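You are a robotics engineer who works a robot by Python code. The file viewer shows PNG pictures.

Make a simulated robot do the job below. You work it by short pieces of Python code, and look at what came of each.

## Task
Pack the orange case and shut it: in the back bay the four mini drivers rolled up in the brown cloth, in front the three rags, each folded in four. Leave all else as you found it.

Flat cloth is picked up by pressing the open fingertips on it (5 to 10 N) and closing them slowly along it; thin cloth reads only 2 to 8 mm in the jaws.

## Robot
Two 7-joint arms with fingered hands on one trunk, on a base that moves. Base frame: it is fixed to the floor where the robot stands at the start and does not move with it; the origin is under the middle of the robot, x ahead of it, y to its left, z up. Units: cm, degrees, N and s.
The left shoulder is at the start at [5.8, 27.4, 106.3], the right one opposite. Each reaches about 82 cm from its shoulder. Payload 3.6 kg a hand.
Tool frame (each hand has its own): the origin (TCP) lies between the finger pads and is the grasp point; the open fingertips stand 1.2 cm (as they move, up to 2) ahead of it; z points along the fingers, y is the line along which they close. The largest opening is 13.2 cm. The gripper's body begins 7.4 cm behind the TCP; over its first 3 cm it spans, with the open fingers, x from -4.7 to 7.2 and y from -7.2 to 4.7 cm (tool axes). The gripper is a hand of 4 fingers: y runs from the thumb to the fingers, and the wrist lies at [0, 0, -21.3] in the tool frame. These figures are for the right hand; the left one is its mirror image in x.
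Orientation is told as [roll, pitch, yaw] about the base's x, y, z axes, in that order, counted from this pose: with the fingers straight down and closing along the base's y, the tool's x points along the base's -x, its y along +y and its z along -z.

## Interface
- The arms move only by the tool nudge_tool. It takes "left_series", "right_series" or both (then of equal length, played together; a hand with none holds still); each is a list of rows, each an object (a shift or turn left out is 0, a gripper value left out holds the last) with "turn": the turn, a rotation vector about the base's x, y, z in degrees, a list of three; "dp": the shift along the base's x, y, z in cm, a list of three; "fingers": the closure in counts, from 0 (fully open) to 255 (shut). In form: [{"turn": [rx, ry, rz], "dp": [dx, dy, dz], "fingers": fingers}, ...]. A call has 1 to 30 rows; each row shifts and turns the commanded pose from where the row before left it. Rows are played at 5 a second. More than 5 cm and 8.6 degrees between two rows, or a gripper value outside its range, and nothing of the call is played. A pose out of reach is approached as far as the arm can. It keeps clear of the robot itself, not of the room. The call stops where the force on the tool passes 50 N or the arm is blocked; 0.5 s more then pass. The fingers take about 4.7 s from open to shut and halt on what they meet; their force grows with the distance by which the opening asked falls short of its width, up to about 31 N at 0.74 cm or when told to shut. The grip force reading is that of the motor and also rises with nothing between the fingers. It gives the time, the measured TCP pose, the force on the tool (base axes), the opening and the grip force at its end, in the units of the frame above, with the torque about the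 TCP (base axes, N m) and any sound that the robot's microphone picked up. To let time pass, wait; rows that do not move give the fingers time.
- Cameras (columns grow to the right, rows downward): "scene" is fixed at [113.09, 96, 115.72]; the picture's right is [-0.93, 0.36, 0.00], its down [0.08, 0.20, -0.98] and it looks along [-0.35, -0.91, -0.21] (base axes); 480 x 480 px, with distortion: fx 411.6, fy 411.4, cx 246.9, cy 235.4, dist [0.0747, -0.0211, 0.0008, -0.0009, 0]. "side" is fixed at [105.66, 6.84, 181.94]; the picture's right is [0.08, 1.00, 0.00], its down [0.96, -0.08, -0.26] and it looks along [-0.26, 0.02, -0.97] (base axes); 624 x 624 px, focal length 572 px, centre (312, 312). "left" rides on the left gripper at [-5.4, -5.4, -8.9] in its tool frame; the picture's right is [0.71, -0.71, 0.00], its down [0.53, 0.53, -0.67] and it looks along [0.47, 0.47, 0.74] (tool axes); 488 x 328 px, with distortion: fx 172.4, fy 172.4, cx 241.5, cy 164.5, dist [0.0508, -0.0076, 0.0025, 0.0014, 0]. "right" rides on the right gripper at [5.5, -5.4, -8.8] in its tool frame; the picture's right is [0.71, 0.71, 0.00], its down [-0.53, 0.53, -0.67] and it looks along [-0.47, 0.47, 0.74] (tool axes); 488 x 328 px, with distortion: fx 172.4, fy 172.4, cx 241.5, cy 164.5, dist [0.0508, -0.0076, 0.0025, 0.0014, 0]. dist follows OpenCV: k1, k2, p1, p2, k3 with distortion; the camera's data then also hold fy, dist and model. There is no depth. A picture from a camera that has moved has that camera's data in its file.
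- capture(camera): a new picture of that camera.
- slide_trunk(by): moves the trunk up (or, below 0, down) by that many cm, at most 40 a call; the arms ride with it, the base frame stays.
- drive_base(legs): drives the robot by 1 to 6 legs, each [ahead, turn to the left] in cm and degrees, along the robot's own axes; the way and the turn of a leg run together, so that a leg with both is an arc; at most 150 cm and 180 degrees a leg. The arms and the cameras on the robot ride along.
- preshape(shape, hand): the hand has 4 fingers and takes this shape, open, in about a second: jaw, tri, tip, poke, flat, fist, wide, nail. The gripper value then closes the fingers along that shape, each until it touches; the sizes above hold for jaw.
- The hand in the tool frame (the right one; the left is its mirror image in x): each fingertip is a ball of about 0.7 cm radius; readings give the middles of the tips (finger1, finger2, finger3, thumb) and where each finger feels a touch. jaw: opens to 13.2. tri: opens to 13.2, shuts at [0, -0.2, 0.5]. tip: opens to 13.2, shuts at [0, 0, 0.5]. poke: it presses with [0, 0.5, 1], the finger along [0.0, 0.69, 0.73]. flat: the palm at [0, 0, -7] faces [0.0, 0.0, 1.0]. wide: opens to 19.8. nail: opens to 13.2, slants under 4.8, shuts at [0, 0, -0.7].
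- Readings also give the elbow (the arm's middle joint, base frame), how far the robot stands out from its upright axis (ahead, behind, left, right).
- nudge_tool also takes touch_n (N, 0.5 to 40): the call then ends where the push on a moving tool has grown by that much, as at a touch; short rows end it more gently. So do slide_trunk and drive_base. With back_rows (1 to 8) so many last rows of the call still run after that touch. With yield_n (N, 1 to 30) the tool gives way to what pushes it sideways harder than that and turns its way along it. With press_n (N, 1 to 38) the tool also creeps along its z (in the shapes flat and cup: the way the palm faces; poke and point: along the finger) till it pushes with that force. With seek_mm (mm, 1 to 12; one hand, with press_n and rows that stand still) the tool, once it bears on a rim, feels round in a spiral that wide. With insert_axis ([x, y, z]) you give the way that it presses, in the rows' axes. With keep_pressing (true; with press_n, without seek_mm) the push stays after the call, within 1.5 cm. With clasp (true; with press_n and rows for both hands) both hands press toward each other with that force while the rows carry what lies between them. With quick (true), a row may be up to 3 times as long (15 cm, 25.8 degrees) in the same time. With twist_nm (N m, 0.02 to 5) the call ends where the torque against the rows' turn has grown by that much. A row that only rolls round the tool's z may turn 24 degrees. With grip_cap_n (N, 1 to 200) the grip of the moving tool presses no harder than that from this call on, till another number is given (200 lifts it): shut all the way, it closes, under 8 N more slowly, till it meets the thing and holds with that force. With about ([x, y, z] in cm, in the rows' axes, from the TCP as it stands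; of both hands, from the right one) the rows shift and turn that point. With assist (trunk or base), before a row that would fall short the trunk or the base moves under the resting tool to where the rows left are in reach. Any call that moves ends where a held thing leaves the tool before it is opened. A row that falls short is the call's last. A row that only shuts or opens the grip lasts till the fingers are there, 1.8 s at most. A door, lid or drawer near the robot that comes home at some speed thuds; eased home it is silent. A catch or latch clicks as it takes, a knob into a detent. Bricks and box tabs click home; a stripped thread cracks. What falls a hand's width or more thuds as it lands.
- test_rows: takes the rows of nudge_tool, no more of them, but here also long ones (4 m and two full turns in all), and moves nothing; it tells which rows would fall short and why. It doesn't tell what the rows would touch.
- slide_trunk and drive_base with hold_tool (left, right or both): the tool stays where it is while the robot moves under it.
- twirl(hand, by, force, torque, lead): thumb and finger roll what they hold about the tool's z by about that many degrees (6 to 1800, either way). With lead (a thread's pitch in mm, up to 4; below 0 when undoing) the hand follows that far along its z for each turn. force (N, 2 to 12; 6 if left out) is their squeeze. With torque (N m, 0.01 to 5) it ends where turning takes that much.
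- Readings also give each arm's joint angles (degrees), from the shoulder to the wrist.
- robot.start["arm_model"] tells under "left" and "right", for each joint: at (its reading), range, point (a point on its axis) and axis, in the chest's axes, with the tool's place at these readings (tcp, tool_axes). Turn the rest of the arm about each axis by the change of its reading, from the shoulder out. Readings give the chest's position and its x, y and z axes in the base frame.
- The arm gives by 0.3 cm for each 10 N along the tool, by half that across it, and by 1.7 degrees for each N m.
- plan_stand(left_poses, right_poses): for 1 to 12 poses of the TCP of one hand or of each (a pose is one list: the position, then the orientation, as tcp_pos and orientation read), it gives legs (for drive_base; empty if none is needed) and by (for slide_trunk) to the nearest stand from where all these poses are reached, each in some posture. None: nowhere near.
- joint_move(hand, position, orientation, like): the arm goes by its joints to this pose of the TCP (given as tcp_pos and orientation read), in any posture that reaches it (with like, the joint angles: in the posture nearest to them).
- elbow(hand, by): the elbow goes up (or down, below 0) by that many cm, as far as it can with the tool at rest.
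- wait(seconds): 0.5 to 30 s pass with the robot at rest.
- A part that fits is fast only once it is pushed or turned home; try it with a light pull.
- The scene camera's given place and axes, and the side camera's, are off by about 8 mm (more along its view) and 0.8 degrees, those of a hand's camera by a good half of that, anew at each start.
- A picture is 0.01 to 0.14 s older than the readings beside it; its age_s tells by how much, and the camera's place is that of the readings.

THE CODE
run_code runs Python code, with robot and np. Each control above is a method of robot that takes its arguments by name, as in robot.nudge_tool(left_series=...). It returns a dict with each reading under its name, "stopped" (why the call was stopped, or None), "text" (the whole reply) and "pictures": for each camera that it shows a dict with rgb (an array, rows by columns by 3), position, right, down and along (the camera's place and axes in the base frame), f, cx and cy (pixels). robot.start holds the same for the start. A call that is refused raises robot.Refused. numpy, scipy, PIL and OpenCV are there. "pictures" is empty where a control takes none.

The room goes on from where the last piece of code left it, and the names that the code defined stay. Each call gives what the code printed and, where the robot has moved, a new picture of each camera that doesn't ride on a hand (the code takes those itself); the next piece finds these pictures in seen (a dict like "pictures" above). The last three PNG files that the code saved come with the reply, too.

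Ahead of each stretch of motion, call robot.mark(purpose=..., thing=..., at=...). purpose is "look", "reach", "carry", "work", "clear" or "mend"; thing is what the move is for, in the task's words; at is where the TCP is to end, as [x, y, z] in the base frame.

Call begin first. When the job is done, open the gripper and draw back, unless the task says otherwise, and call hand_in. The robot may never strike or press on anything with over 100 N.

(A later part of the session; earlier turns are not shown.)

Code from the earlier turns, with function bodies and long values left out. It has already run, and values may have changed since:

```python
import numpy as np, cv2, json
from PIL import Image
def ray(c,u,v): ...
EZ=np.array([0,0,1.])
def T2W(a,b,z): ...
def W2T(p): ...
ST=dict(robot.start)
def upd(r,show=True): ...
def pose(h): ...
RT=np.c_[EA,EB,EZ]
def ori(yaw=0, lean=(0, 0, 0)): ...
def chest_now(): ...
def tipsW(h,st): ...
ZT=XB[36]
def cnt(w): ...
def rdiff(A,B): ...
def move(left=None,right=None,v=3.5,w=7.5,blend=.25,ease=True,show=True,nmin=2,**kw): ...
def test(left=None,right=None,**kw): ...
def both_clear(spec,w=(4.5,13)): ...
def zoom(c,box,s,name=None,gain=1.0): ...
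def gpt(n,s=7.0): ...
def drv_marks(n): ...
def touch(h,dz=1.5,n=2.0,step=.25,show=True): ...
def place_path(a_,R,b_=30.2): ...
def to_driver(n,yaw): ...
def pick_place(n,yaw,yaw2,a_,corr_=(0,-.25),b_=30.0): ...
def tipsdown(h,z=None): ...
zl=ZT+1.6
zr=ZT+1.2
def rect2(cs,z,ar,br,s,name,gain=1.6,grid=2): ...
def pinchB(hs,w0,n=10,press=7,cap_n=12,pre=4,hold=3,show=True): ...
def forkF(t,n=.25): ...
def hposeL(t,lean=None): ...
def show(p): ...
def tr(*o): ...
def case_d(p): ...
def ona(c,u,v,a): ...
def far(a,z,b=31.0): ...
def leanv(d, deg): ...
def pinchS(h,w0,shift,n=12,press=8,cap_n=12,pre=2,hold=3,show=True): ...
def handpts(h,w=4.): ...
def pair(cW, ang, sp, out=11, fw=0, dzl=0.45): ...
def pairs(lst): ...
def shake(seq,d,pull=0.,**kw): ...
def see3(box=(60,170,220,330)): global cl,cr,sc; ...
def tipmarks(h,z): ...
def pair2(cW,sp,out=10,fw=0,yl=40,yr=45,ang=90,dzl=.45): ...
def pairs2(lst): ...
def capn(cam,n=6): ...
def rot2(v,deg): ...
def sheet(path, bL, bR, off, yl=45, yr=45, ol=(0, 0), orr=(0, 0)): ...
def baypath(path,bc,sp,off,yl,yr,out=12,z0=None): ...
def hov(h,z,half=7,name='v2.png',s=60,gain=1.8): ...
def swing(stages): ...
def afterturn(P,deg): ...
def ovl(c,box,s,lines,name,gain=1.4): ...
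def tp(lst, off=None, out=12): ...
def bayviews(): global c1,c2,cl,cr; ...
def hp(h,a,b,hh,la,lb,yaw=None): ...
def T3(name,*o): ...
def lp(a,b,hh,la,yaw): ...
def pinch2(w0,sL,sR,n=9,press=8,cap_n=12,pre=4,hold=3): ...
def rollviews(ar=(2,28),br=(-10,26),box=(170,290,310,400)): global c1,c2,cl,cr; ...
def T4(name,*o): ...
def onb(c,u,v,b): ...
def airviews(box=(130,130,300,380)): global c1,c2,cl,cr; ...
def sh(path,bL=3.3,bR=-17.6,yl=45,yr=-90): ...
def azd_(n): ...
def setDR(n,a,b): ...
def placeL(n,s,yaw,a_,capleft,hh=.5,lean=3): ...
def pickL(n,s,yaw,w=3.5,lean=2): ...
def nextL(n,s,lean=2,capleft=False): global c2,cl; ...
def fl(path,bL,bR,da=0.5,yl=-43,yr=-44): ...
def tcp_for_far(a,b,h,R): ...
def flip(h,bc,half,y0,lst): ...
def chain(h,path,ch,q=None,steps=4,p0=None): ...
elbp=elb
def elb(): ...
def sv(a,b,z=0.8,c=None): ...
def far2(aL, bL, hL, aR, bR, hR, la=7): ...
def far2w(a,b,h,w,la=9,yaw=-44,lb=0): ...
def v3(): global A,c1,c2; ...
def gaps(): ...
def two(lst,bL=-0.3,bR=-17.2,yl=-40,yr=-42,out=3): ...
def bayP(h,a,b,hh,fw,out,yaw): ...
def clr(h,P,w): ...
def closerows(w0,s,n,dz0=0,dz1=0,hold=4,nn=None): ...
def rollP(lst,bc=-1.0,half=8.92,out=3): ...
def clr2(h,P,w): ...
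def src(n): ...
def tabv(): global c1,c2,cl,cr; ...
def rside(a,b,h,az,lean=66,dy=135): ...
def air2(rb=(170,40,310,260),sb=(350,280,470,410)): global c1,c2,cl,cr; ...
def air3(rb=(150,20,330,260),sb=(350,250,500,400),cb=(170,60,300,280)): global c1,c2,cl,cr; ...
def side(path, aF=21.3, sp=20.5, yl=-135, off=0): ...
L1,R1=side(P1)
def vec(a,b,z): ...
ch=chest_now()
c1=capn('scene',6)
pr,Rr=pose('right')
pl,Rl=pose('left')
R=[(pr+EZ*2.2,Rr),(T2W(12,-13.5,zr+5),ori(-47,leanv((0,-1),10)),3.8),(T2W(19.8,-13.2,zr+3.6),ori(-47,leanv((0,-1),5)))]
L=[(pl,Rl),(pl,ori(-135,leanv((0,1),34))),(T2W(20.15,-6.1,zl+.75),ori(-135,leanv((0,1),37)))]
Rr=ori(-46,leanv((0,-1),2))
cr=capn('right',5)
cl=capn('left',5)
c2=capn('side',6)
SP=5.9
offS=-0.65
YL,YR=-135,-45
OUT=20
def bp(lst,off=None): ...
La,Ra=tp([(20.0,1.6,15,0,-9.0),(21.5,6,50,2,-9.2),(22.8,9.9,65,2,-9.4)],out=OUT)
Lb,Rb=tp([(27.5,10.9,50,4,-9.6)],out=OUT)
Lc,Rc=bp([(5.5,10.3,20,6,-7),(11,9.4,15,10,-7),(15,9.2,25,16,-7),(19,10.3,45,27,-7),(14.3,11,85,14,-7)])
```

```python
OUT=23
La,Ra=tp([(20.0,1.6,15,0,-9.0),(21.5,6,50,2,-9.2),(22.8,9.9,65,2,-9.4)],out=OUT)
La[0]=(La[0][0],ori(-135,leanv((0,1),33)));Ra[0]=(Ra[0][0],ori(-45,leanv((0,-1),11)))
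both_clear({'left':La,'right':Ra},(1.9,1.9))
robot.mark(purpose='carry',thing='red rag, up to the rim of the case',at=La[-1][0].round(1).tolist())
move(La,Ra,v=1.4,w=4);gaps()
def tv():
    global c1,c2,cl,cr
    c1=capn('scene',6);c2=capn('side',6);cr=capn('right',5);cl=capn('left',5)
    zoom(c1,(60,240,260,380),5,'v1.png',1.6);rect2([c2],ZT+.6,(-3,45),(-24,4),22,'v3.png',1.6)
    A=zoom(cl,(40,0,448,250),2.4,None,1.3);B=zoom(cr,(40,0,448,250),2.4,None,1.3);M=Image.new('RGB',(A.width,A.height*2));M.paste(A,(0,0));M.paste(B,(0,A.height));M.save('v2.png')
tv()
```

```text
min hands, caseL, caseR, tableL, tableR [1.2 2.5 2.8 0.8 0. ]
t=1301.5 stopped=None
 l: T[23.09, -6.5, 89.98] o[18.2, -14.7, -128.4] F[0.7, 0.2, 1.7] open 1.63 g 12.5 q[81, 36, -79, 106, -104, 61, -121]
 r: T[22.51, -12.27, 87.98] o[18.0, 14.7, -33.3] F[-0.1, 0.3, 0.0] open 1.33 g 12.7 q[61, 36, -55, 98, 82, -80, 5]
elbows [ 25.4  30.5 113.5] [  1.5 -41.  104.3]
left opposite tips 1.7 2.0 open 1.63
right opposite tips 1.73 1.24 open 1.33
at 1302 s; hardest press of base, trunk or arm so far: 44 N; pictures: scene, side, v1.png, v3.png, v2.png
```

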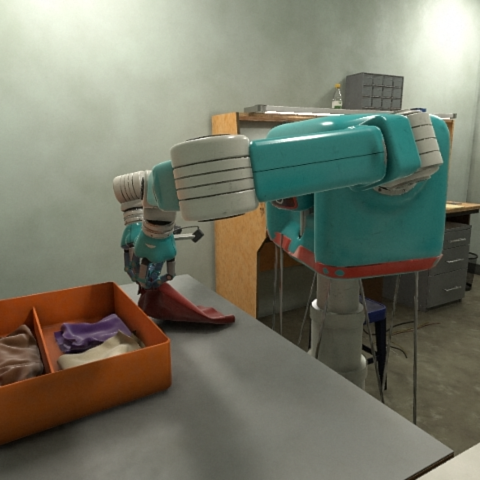

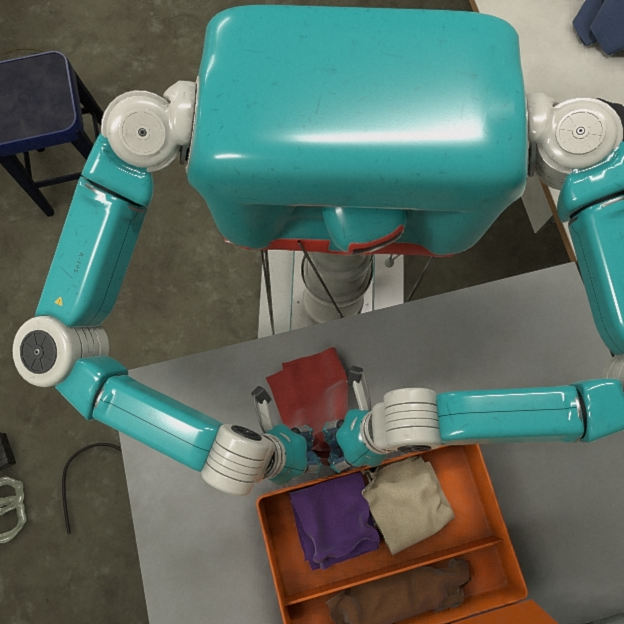

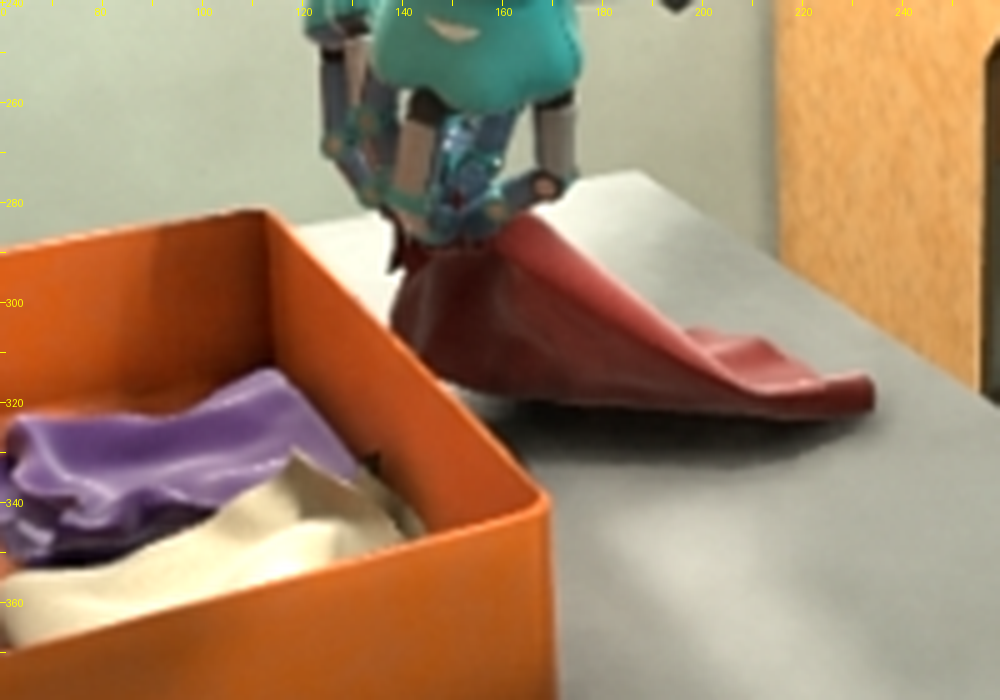

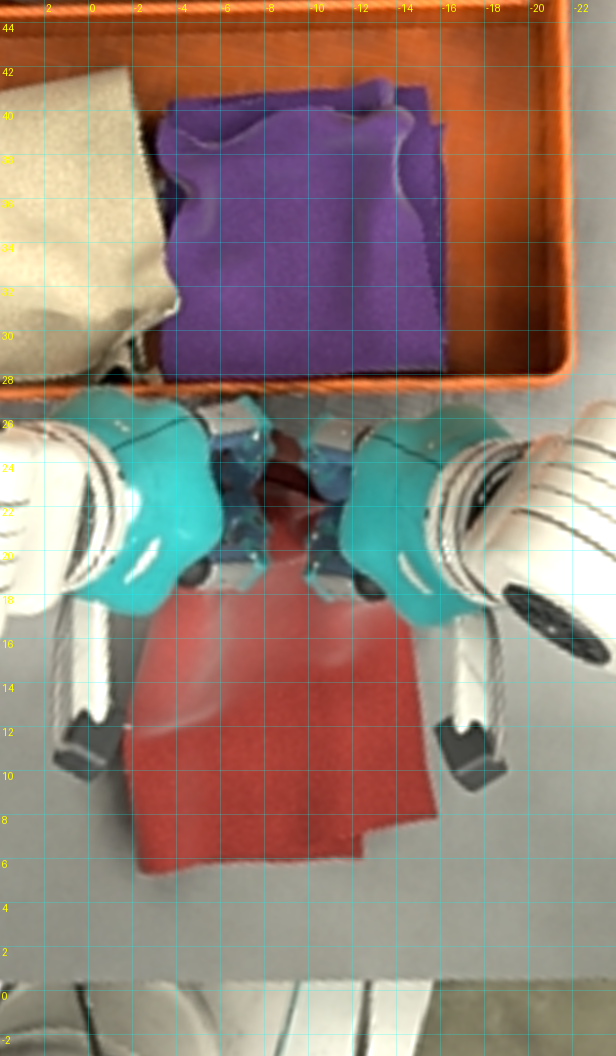

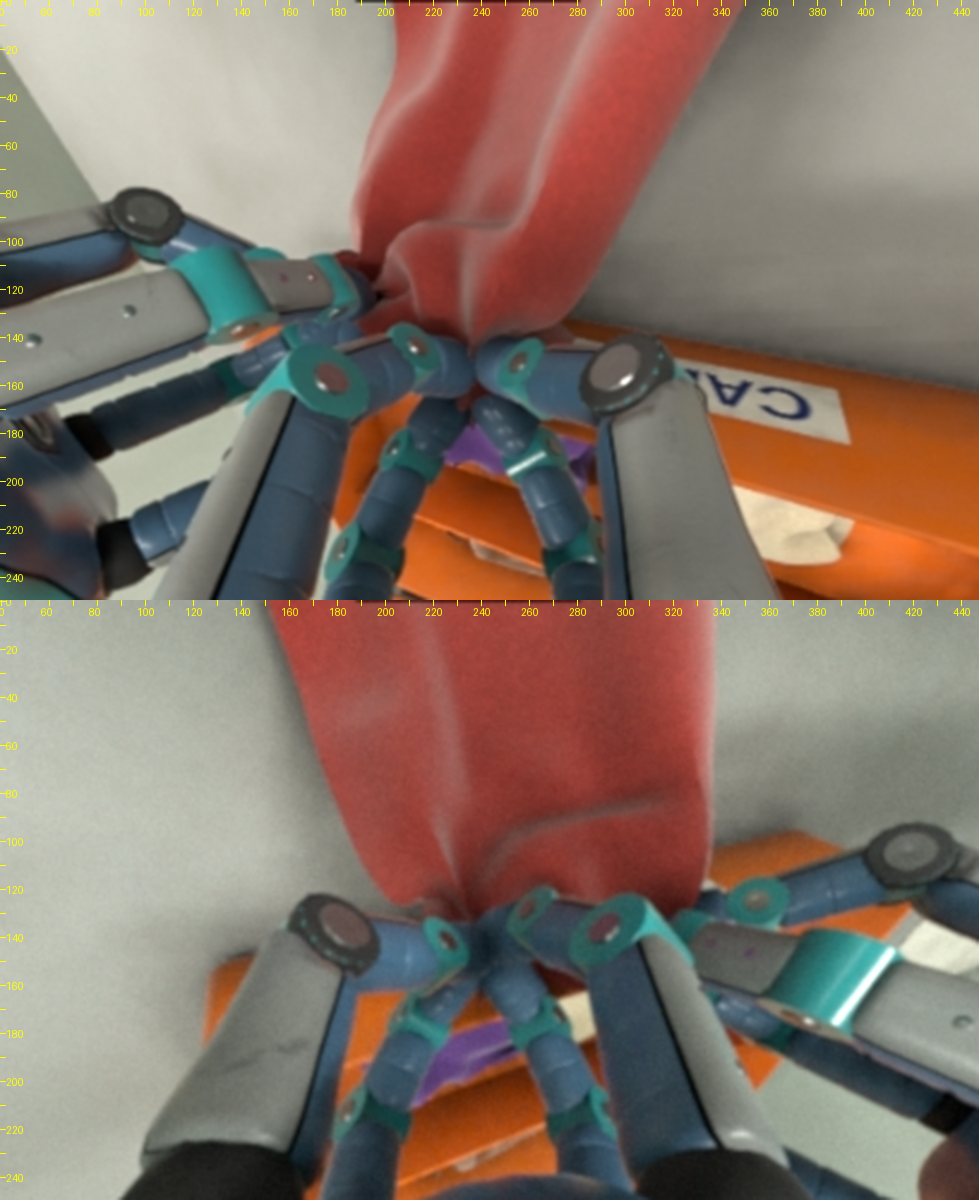

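```python
c1=capn('scene',16)
zoom(c1,(125,265,245,335),10,'v1.png',2.4);zoom(cl,(160,0,360,180),5,'v2.png',1.4)
for uv,b in [((138,305),-12),((138,305),-6),((150,317),-4),((180,321),-3),((215,323),-2.5),((138,293),-14)]:
    o,d=ray(c1,*uv);oT=W2T(o);dT=RT.T@d;print(uv,(oT+dT*(b-oT[1])/dT[1]-[0,0,ZT]).round(1))
```

```text
(138, 305) [ 24.4 -12.    4.7]
(138, 305) [25.9 -6.   7. ]
(150, 317) [24.2 -4.   4.8]
(180, 321) [18.2 -3.   2.9]
(215, 323) [10.3 -2.5  0.9]
(138, 293) [ 23.7 -14.    6.8]
at 1302 s; hardest press of base, trunk or arm so far: 44 N; pictures: v1.png, v2.png
```

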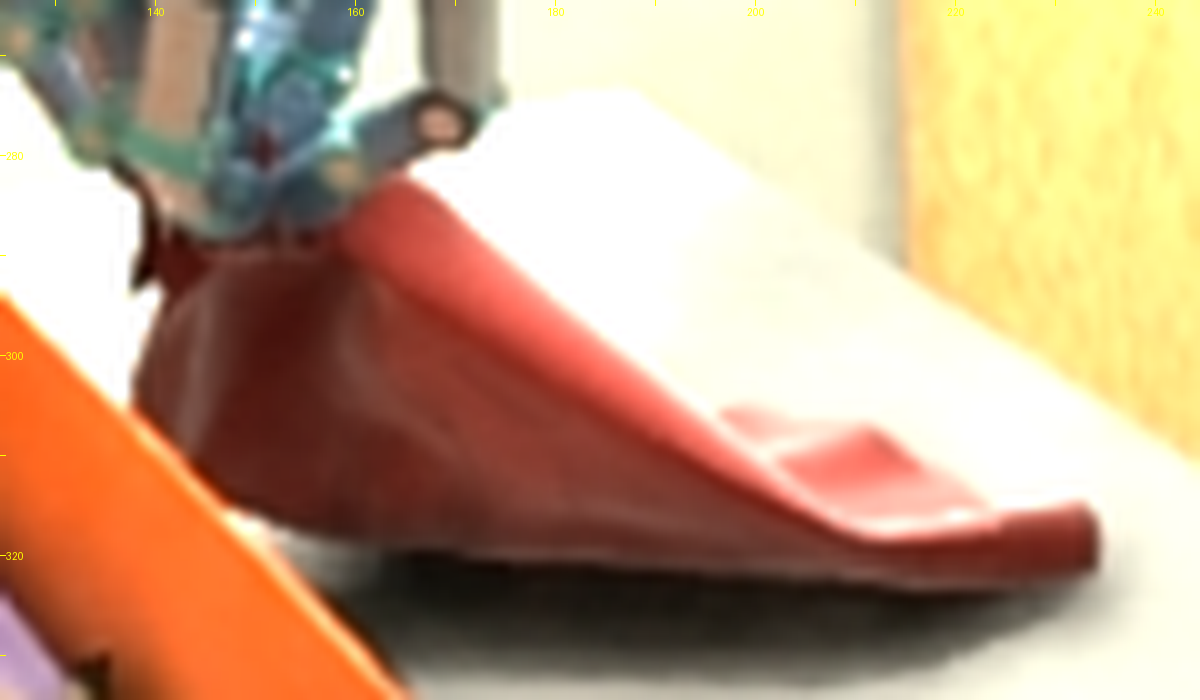

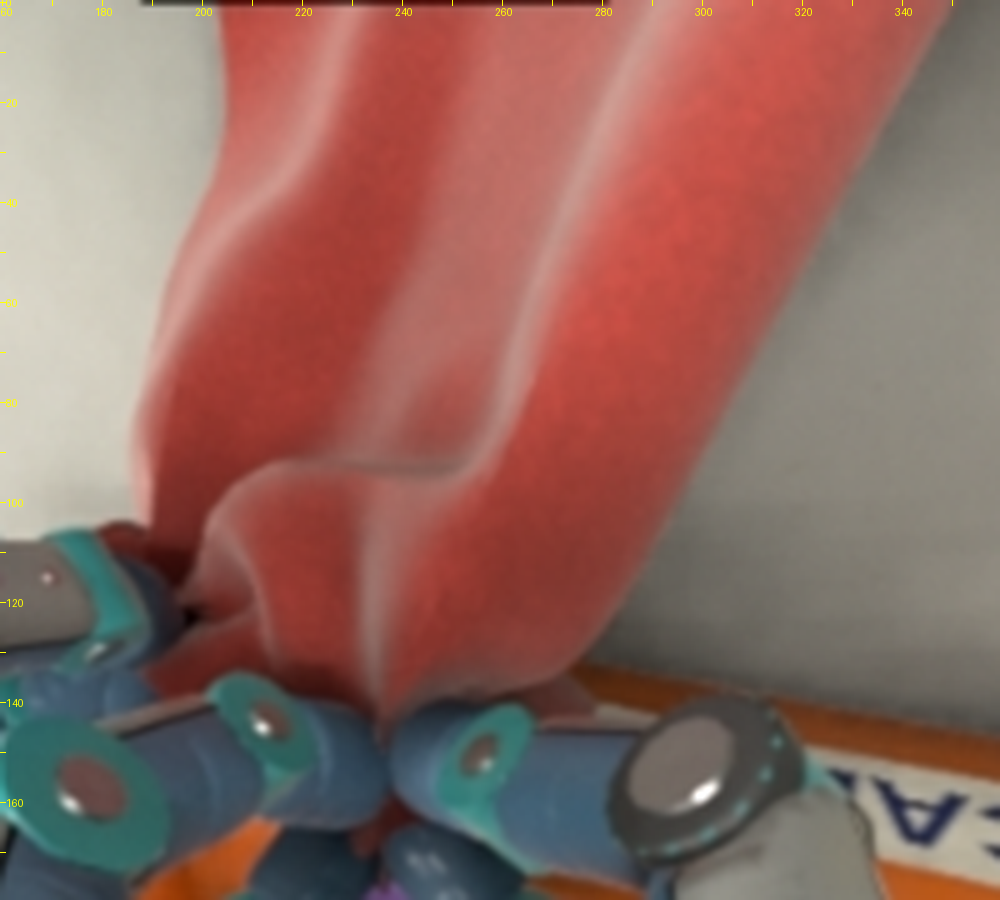

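```python
La,Ra=tp([(21.3,7,50,2,-8.4),(19.8,3.6,30,0,-7.0),(19.0,1.1,5,0,-6.3)],out=OUT)
both_clear({'left':La,'right':Ra},(1.9,1.9))
robot.mark(purpose='mend',thing='red rag, lay the strip back down',at=La[-1][0].round(1).tolist())
move(La,Ra,v=1.0,w=4);gaps();tv()
rect2([c2],ZT+.6,(-3,28),(-20,2),32,'v3.png',1.6)
```

```text
min hands, caseL, caseR, tableL, tableR [1.7 3.  3.2 1.2 0.6]
t=1304.7 stopped=None
 l: T[19.65, -3.46, 80.64] o[16.5, -15.8, -127.9] F[1.0, -0.1, 2.4] open 1.63 g 13.2 q[71, 36, -85, 109, -117, 56, -116]
 r: T[18.32, -9.15, 80.06] o[16.6, 15.7, -33.9] F[0.0, 0.7, 0.2] open 1.22 g 12.8 q[53, 32, -62, 101, 73, -74, 10]
elbows [ 24.3  32.4 107.8] [ -0.3 -39.7  99.7]
left opposite tips 1.7 2.0 open 1.63
right opposite tips 1.7 1.24 open 1.22
at 1305 s; hardest press of base, trunk or arm so far: 44 N; pictures: scene, side, v1.png, v2.png, v3.png
```

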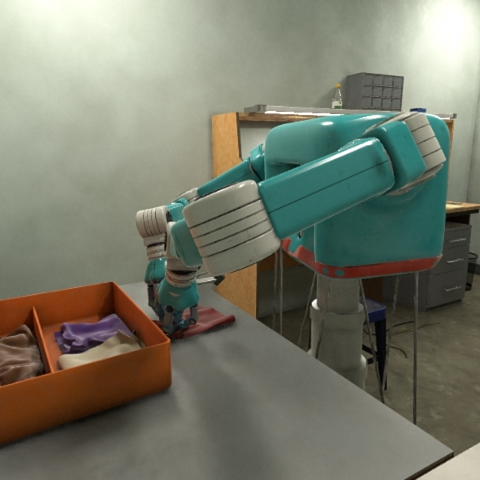

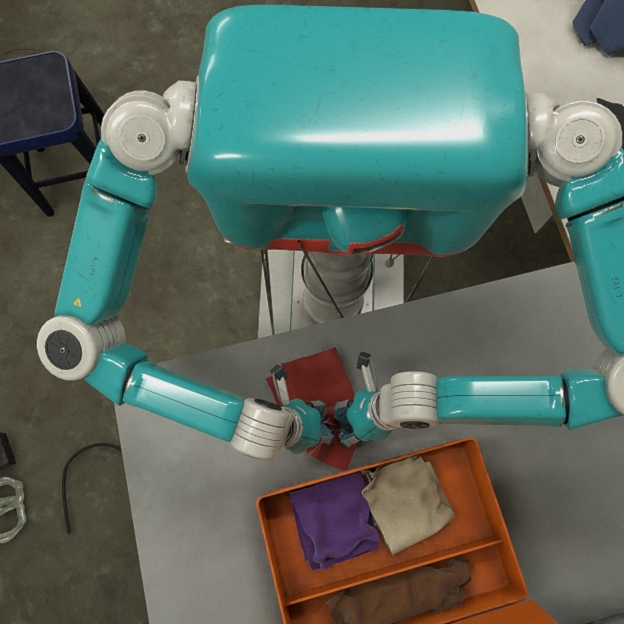

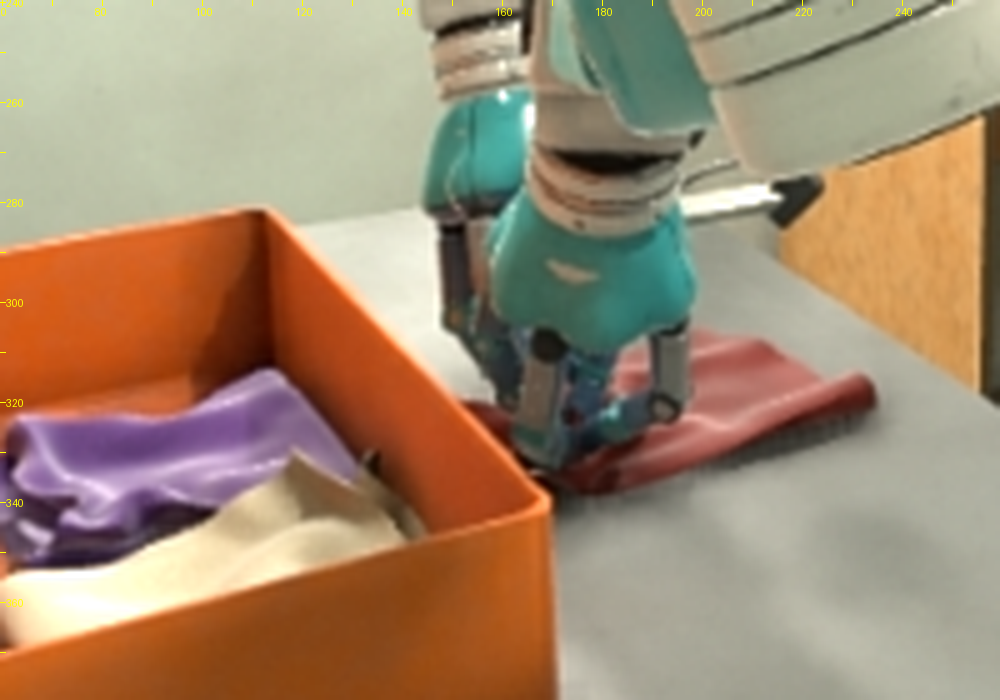

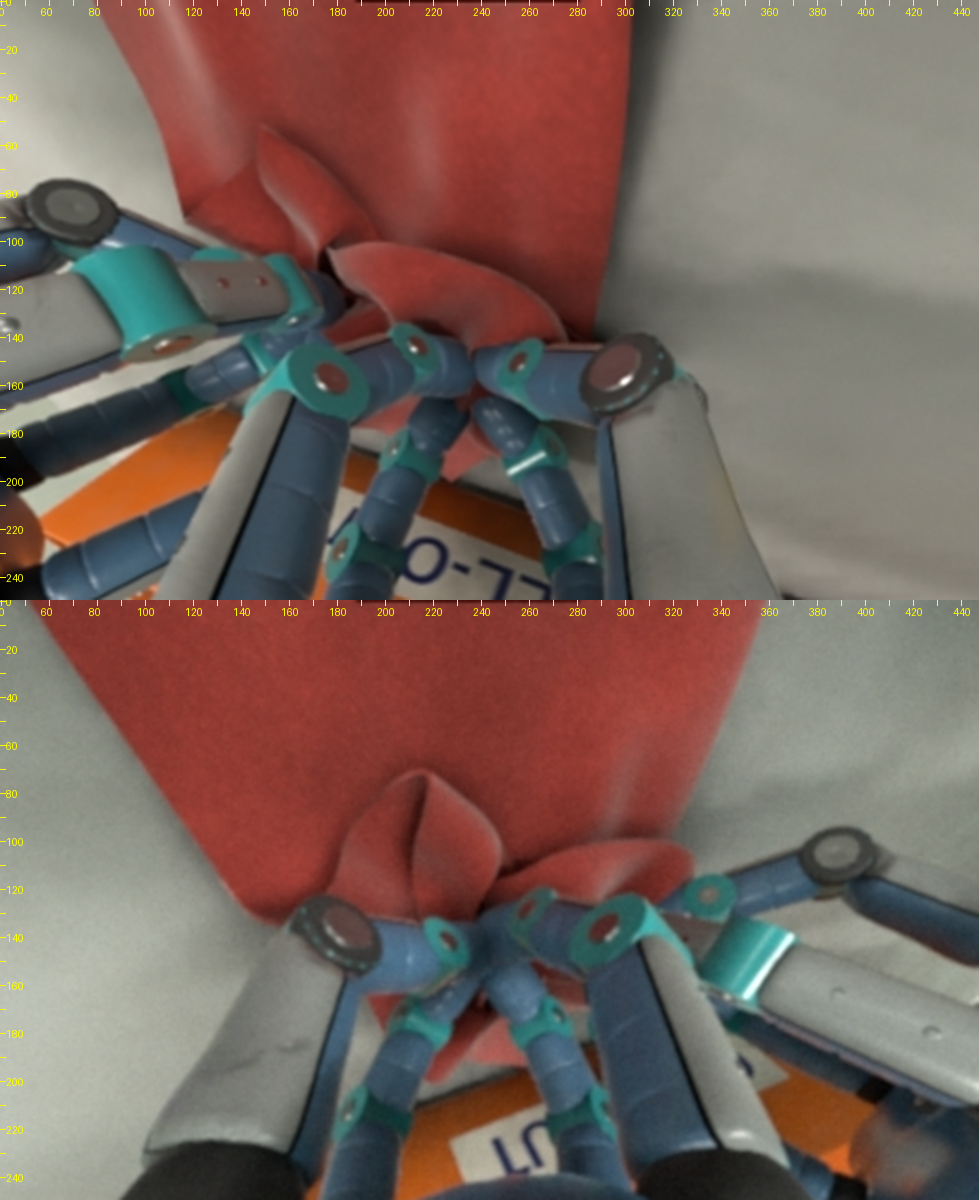

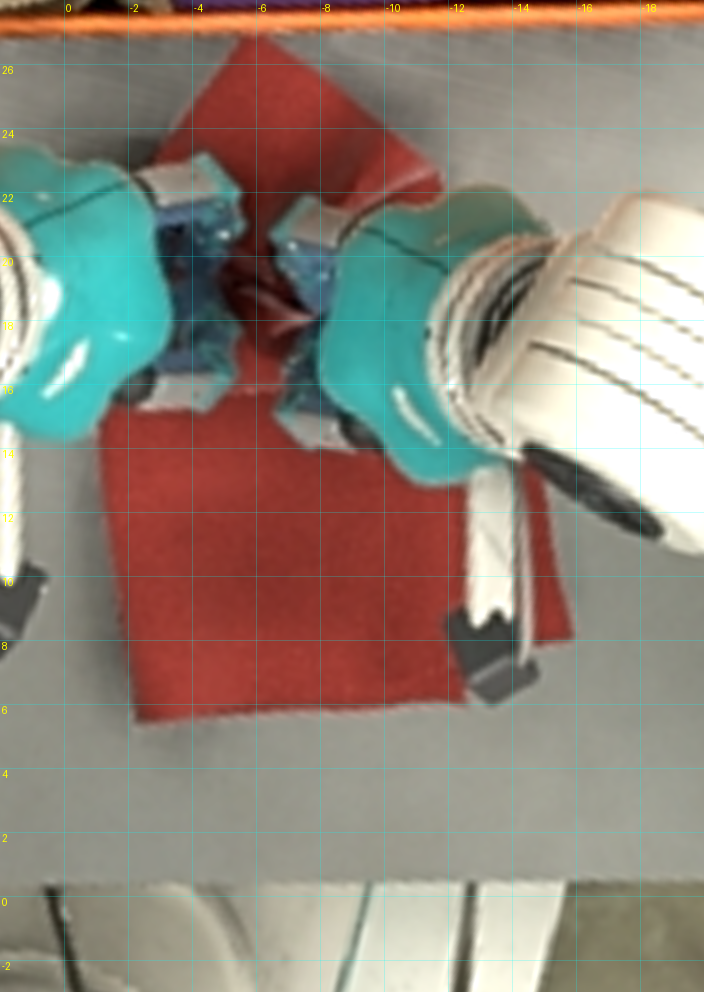

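```python
def side2(path,aF=22.3,sp=19.5,yl=-45,yr=-45,off=0):
    # right hand far, left hand near; path: (b,h,tangent,leanL,leanR); off: left grip is 2*off further along the sheet
    L=[];R=[]
    for b,h,t,lL,lR in path:
        tb,tz=np.cos(np.radians(t)),np.sin(np.radians(t))
        L.append((T2W(aF-sp,b+off*tb,zl+h+off*tz),ori(yl,leanv(lL,np.hypot(*lL)))))
        R.append((T2W(aF,b-off*tb,zr+h-off*tz),ori(yr,leanv(lR,np.hypot(*lR)))))
    return L,R
PP=[(-16.5,25,90,(10,22),(-2,-20)),(-19.5,22.4,90,(10,22),(-2,-20)),(-13,19.6,82,(10,22),(-2,-20)),(-8,16.5,72,(12,20),(-2,-20)),(-1.7,11,65,(14,18),(-4,-20)),(-3.1,8.1,95,(12,15),(-8,-18)),(-7,6.7,115,(8,12),(-10,-14)),(-10.9,4,150,(4,8),(-13,-8)),(-13,.8,180,(0,4),(-14,-3))]
L0=[(T2W(15,-4,zl+6),ori(-100,leanv((0,1),15))),(T2W(9.8,-13.3,zl+1),ori(-35))];R0=[(T2W(22,-18,zr+3),ori(-45,leanv((-.3,-1),23))),(T2W(22,-20,zr+3),ori(-45,leanv((-.3,-1),23)))]
L1,R1=side2(PP);L=L0+L1;R=R0+R1
ch=chest_now()
for h,P in(('left',L),('right',R)):
    for q,e1,e2,_ in chain(h,P,ch,p0=pose(h)): print(h,q.round(0),round(e1,1),round(e2,1),elbp(h,q,ch))
both_clear({'left':L,'right':R},(1.5,1.5));r=test(L,R)
```

```text
Traceback (most recent call last):
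  File "code498", line 11, in <module>
    L1,R1=side2(PP);L=L0+L1;R=R0+R1
          ~~~~~^^^^
  File "code498", line 6, in side2
    L.append((T2W(aF-sp,b+off*tb,zl+h+off*tz),ori(yl,leanv(lL,np.hypot(*lL)))))
                                              ~~~^^^^^^^^^^^^^^^^^^^^^^^^^^^^
  File "code5", line 25, in ori
    return RT@Rot.from_rotvec(np.radians(lean)).as_matrix()@rv([0,0,1],yaw)@R0
           ~~~~~~~~~~~~~~~~~~~~~~~~~~~~~~~~~~~~~~~~~~~~~~~~~~~~~~~~~~~~~~~~^~~
ValueError: setting an array element with a sequence. The requested array has an inhomogeneous shape after 3 dimensions. The detected shape was (2, 2, 3) + inhomogeneous part.
at 1305 s; hardest press of base, trunk or arm so far: 44 N; pictures: none, as the robot has not moved
```

```python
R0=np.diag([-1.,1.,-1.])
print(np.abs(rdiff(ori(-45,leanv((0,-1),23)),pose('right')[1])).max())
import types,dis
used={}
for k,f in list(globals().items()):
    if isinstance(f,types.FunctionType) and f.__code__.co_filename.startswith('code'):
        st=[f.__code__]
        while st:
            c=st.pop()
            for i in dis.get_instructions(c):
                if i.opname=='LOAD_GLOBAL': used.setdefault(i.argval,set()).add(k)
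            st+=[x for x in c.co_consts if isinstance(x,types.CodeType)]
for v in 'L R S W1 P B G A M n u t o d m tl Pm pl pr Rl Rr rl rr rows full ch r r2 L1 R1 L0 La Ra Lb Rb Lc Rc Ls Rs P1 P2 PP AZ LN vec side ln az ax g q H lb dy pos path s a b h uv nm e1 e2 p i k f c st used dT oT db'.split():
    if v in used: print(v,used[v])
La0=[(T2W(15,-4,zl+6),ori(-100,leanv((0,1),15))),(T2W(9.8,-13.3,zl+1),ori(-35))];Ra0=[(T2W(22,-18,zr+3),ori(-45,leanv((-.3,-1),23))),(T2W(22,-20,zr+3),ori(-45,leanv((-.3,-1),23)))]
La,Ra=side2(PP);L=La0+La;R=Ra0+Ra
ch=chest_now()
for h,P in(('left',L),('right',R)):
    for q,e1,e2,_ in chain(h,P,ch,p0=pose(h)): print(h,q.round(0),round(e1,1),round(e2,1),elbp(h,q,ch))
both_clear({'left':L,'right':R},(1.5,1.5));r=test(L,R)
```

```text
0.34100080204504085
A {'v3'}
left [  74.   30.  -78.  115. -112.   73.  -74.] 0.0 0.0 [24. 29. 31.]
left [  71.   -1.  -76.   82. -114.   89.  -14.] 0.0 0.0 [18. 14. 25.]
left [  84.    2.  -50.  103. -102.   93.   -9.] 0.0 0.0 [20. 14. 33.]
left [  83.   -1.  -53.   97. -105.   90.  -12.] 0.0 0.0 [19. 12. 32.]
left [  75.    7.  -56.  113. -107.   91.   -7.] 0.0 0.0 [21. 17. 29.]
left [  69.   13.  -58.  122. -106.   91.   -6.] 0.0 0.0 [22. 22. 26.]
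left [  59.   23.  -63.  131. -110.   89.   -9.] 0.0 0.0 [21. 29. 23.]
left [  59.   20.  -67.  126. -113.   89.  -10.] 0.0 0.0 [21. 27. 22.]
left [  63.   11.  -71.  116. -116.   90.   -9.] 0.0 0.0 [20. 22. 23.]
left [  66.    3.  -74.  103. -118.   91.  -11.] 0.0 0.0 [18. 17. 23.]
left [  67.   -4.  -79.   93. -120.   90.  -13.] 0.0 0.0 [16. 14. 23.]
right [ 52.  42. -57.  99.  76. -72.  -2.] 0.0 0.0 [ -3. -44.  24.]
right [ 51.  45. -56.  99.  78. -72.  -5.] 0.0 0.0 [ -4. -45.  24.]
right [ 76.  44. -47.  99.  98. -94.   9.] 0.0 0.0 [  3. -43.  36.]
right [ 71.  47. -47. 100.  97. -92.   4.] 0.0 0.0 [  1. -45.  35.]
right [ 72.  39. -51. 101.  91. -89.  12.] 0.0 0.0 [  3. -42.  33.]
right [ 72.  32. -56.  99.  86. -85.  16.] 0.0 0.0 [  5. -38.  31.]
right [ 70.  23. -62.  96.  77. -79.  21.] 0.0 0.0 [  7. -34.  28.]
right [ 68.  25. -65.  99.  70. -77.  22.] 0.0 0.0 [  6. -35.  27.]
right [ 66.  29. -67. 102.  67. -77.  21.] 0.0 0.0 [  4. -37.  27.]
right [ 65.  32. -70. 104.  61. -77.  22.] 0.0 0.0 [  3. -39.  27.]
right [ 63.  32. -74. 102.  55. -77.  22.] 0.0 0.0 [  3. -39.  26.]
min hands, caseL, caseR, tableL, tableR [-1.5  3.8  2.4  1.1  0.5]
35 rows: every row is in reach
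left fingertips at the last pose, as now bent (base frame): [[84.4, 1.6, 80.1], [84.4, 2.9, 79.9], [83.0, 2.6, 80.0], [83.2, 1.3, 80.0]]
right fingertips at the last pose, as now bent (base frame): [[102.5, 5.7, 79.5], [103.7, 6.0, 79.8], [103.9, 4.7, 79.7], [102.9, 4.9, 79.8]]
at 1305 s; hardest press of base, trunk or arm so far: 44 N; pictures: scene, side
```

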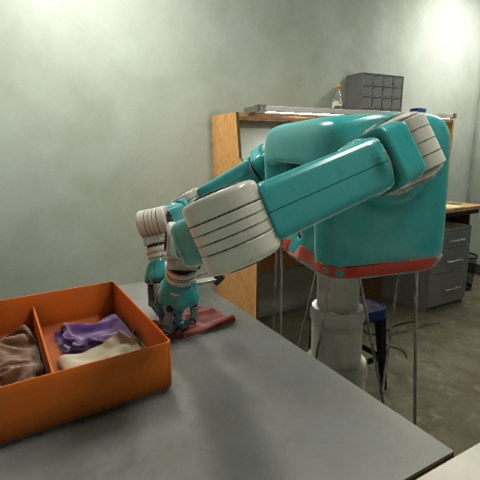

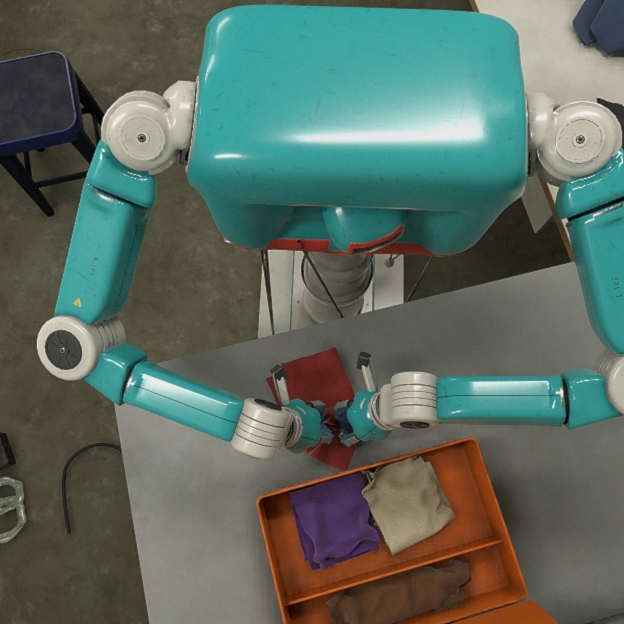

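```python
pl,Rl=pose('left');pr,Rr=pose('right')
L=[(T2W(19.3,-2.2,zl+4.5),Rl),(T2W(14,-5,zl+6.5),ori(-130,leanv((0,1),14))),(T2W(10,-11.5,zl+4.5),ori(-125,leanv((0,1),5)))]
R=[(T2W(19.5,-11,zr+2.5),Rr),(T2W(22,-16.5,zr+3),ori(-43,leanv((-.3,-1),23))),(T2W(22.3,-19.5,zr+3),ori(-40,leanv((-.3,-1),25)))]
both_clear({'left':L,'right':R},(3.6,1.5));both_clear({'left':L+[(T2W(9.8,-14.5,zl+.3),ori(-125))],'right':R+[R[-1]]},(3.6,1.5));r=test(L,R)
robot.mark(purpose='mend',thing='red rag, take the near corner to fold it anew',at=L[-1][0].round(1).tolist())
upd(robot.nudge_tool(left_series=[{'dp':vec(0,.25,0.1),'fingers':cnt(3.6)},{'dp':vec(0,.25,.1)}]),False)
move(L,R,v=1.8,w=5);gaps();tv()
rect2([c2],ZT+.6,(-3,28),(-24,2),32,'v3.png',1.6);rect2([cl],ZT+.5,(2,20),(-22,-2),45,'v1.png',1.3)
```

```text
min hands, caseL, caseR, tableL, tableR [1.9 3.8 2.2 1.6 0.9]
min hands, caseL, caseR, tableL, tableR [2.  3.9 2.2 0.7 1. ]
8 rows: every row is in reach
left fingertips at the last pose, as now bent (base frame): [[90.3, 4.0, 83.8], [91.6, 4.2, 83.7], [91.1, 5.5, 83.7], [89.8, 5.1, 83.6]]
right fingertips at the last pose, as now bent (base frame): [[103.4, -0.8, 82.0], [104.6, -0.4, 82.2], [104.9, -1.6, 81.7], [104.0, -1.5, 82.0]]
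t=1308.5 stopped=None
 l: T[10.02, -11.53, 83.98] o[2.9, -4.3, -116.2] F[0.7, 0.5, 2.1] open 3.61 g 0.1 q[84, 9, -84, 96, -104, 77, -95]
 r: T[22.29, -19.51, 82.05] o[23.1, 9.5, -29.0] F[-0.2, 0.6, 0.1] open 1.22 g 12.9 q[51, 44, -55, 98, 79, -70, -11]
elbows [ 21.5  16.5 110.2] [ -3.9 -45.  102.1]
left opposite tips 4.88 5.04 open 3.61
right opposite tips 1.7 1.24 open 1.22
at 1309 s; hardest press of base, trunk or arm so far: 44 N; pictures: scene, side, v2.png, v3.png, v1.png
```

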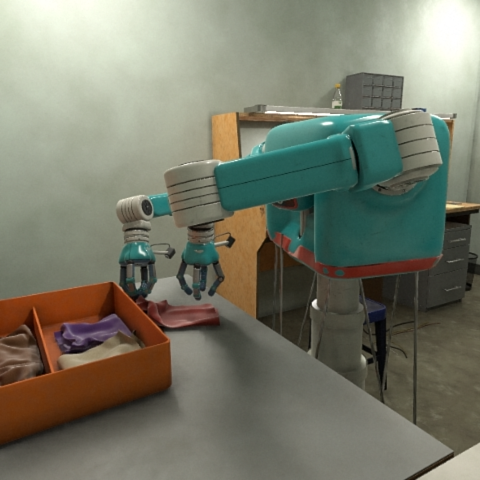

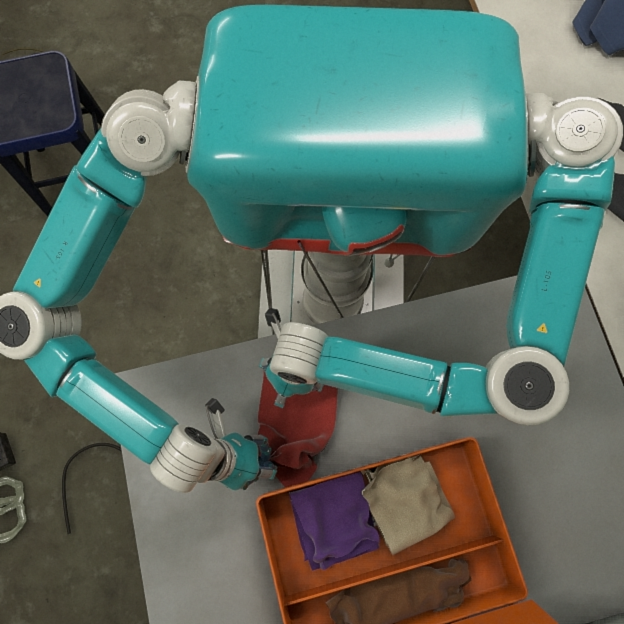

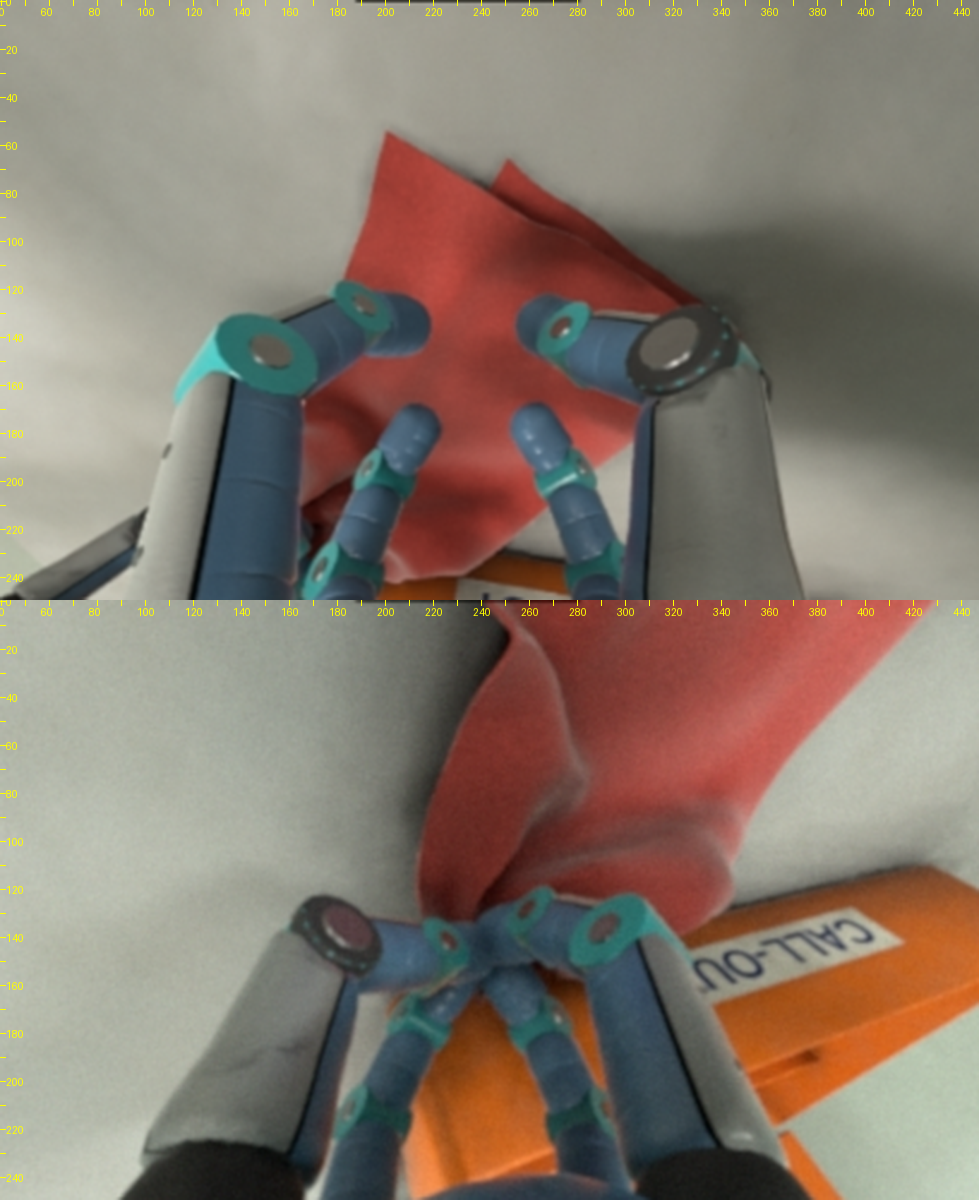

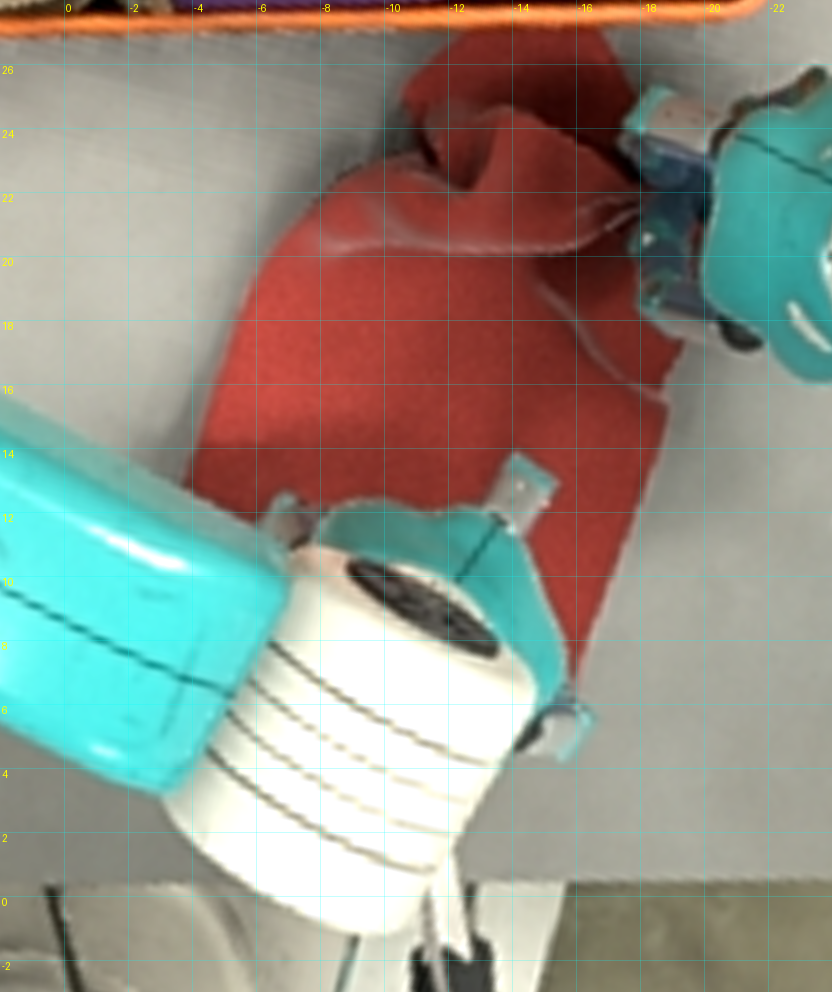

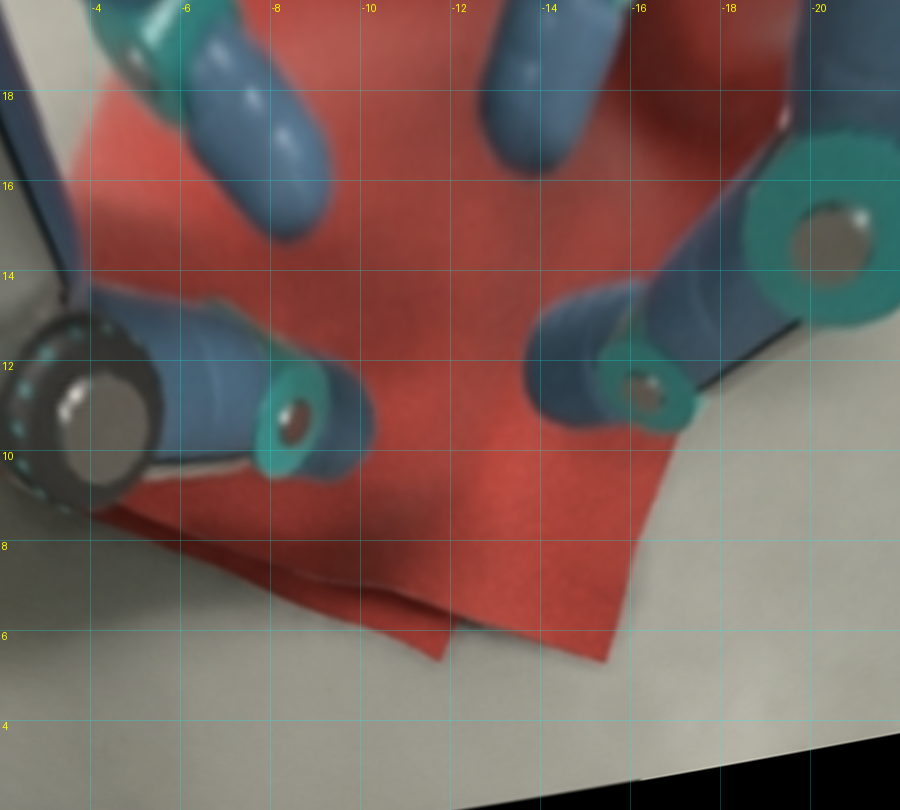

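```python
L=[(T2W(8.4,-13.2,zl+3),ori(-80),3.7),(T2W(8.15,-13.95,zl+1.2),ori(-61))]
both_clear({'left':L},(3.7,1.5));r=test(L)
robot.mark(purpose='reach',thing='red rag, pinch near corner',at=T2W(8.15,-13.95,zl).round(1).tolist())
move(left=L,v=1.5,w=7,show=False)
touch('left',2.0,2.0)
pinchS('left',3.7,(0,0),n=12,cap_n=13,press=8,pre=4);gaps();tv()
rect2([c2],ZT+.6,(-3,28),(-24,2),32,'v3.png',1.6)
```

```text
min hands, caseL, caseR, tableL, tableR [ 3.4 13.2  2.5  1.6  2.5]
11 rows: every row is in reach
left fingertips at the last pose, as now bent (base frame): [[90.8, 0.1, 80.2], [91.2, 3.6, 80.2], [87.7, 4.0, 80.2], [87.3, 0.5, 80.2]]
t=1313.1 stopped=stopped in row 6 (left hand): the force on the tool changed by as much as was asked; the commanded pose now lies on the row's line, as far along as the tool got
 l: T[8.15, -13.87, 79.7] o[0.0, 0.1, -52.0] F[0.4, 0.2, 2.7] open 3.68 g 0.1 q[78, -2, -84, 82, -107, 81, -35]
 r: T[22.28, -19.5, 82.06] o[23.1, 9.5, -29.0] F[-0.1, 0.6, 0.0] open 1.22 g 13.0 q[51, 44, -55, 98, 79, -70, -11]
  stopped in row 6 (left hand): the force on the tool changed by as much as was asked; the commanded pose now lies on the row's line, as far along as the tool got
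elbows [ 17.9  12.8 106.3] [ -3.9 -45.  102.1]
t=1318.0 stopped=None
 l: T[8.1, -13.96, 79.37] o[0.0, 0.0, -52.0] F[1.5, 0.7, 8.1] open 1.82 g 12.6 q[78, -2, -84, 82, -107, 81, -36]
 r: T[22.27, -19.49, 82.06] o[23.1, 9.5, -29.0] F[-0.2, 0.5, 0.0] open 1.22 g 13.3 q[51, 44, -55, 98, 79, -70, -11]
  left_mean force: [1.07, 0.44, 7.08]
  right_mean force: [-0.13, 0.49, 0.07]
elbows [ 17.8  12.8 106.2] [ -3.9 -45.  102.1]
left opposite tips 1.89 1.95 open 1.82
right opposite tips 1.7 1.24 open 1.22
at 1318 s; hardest press of base, trunk or arm so far: 44 N; pictures: scene, side, v1.png, v2.png, v3.png
```

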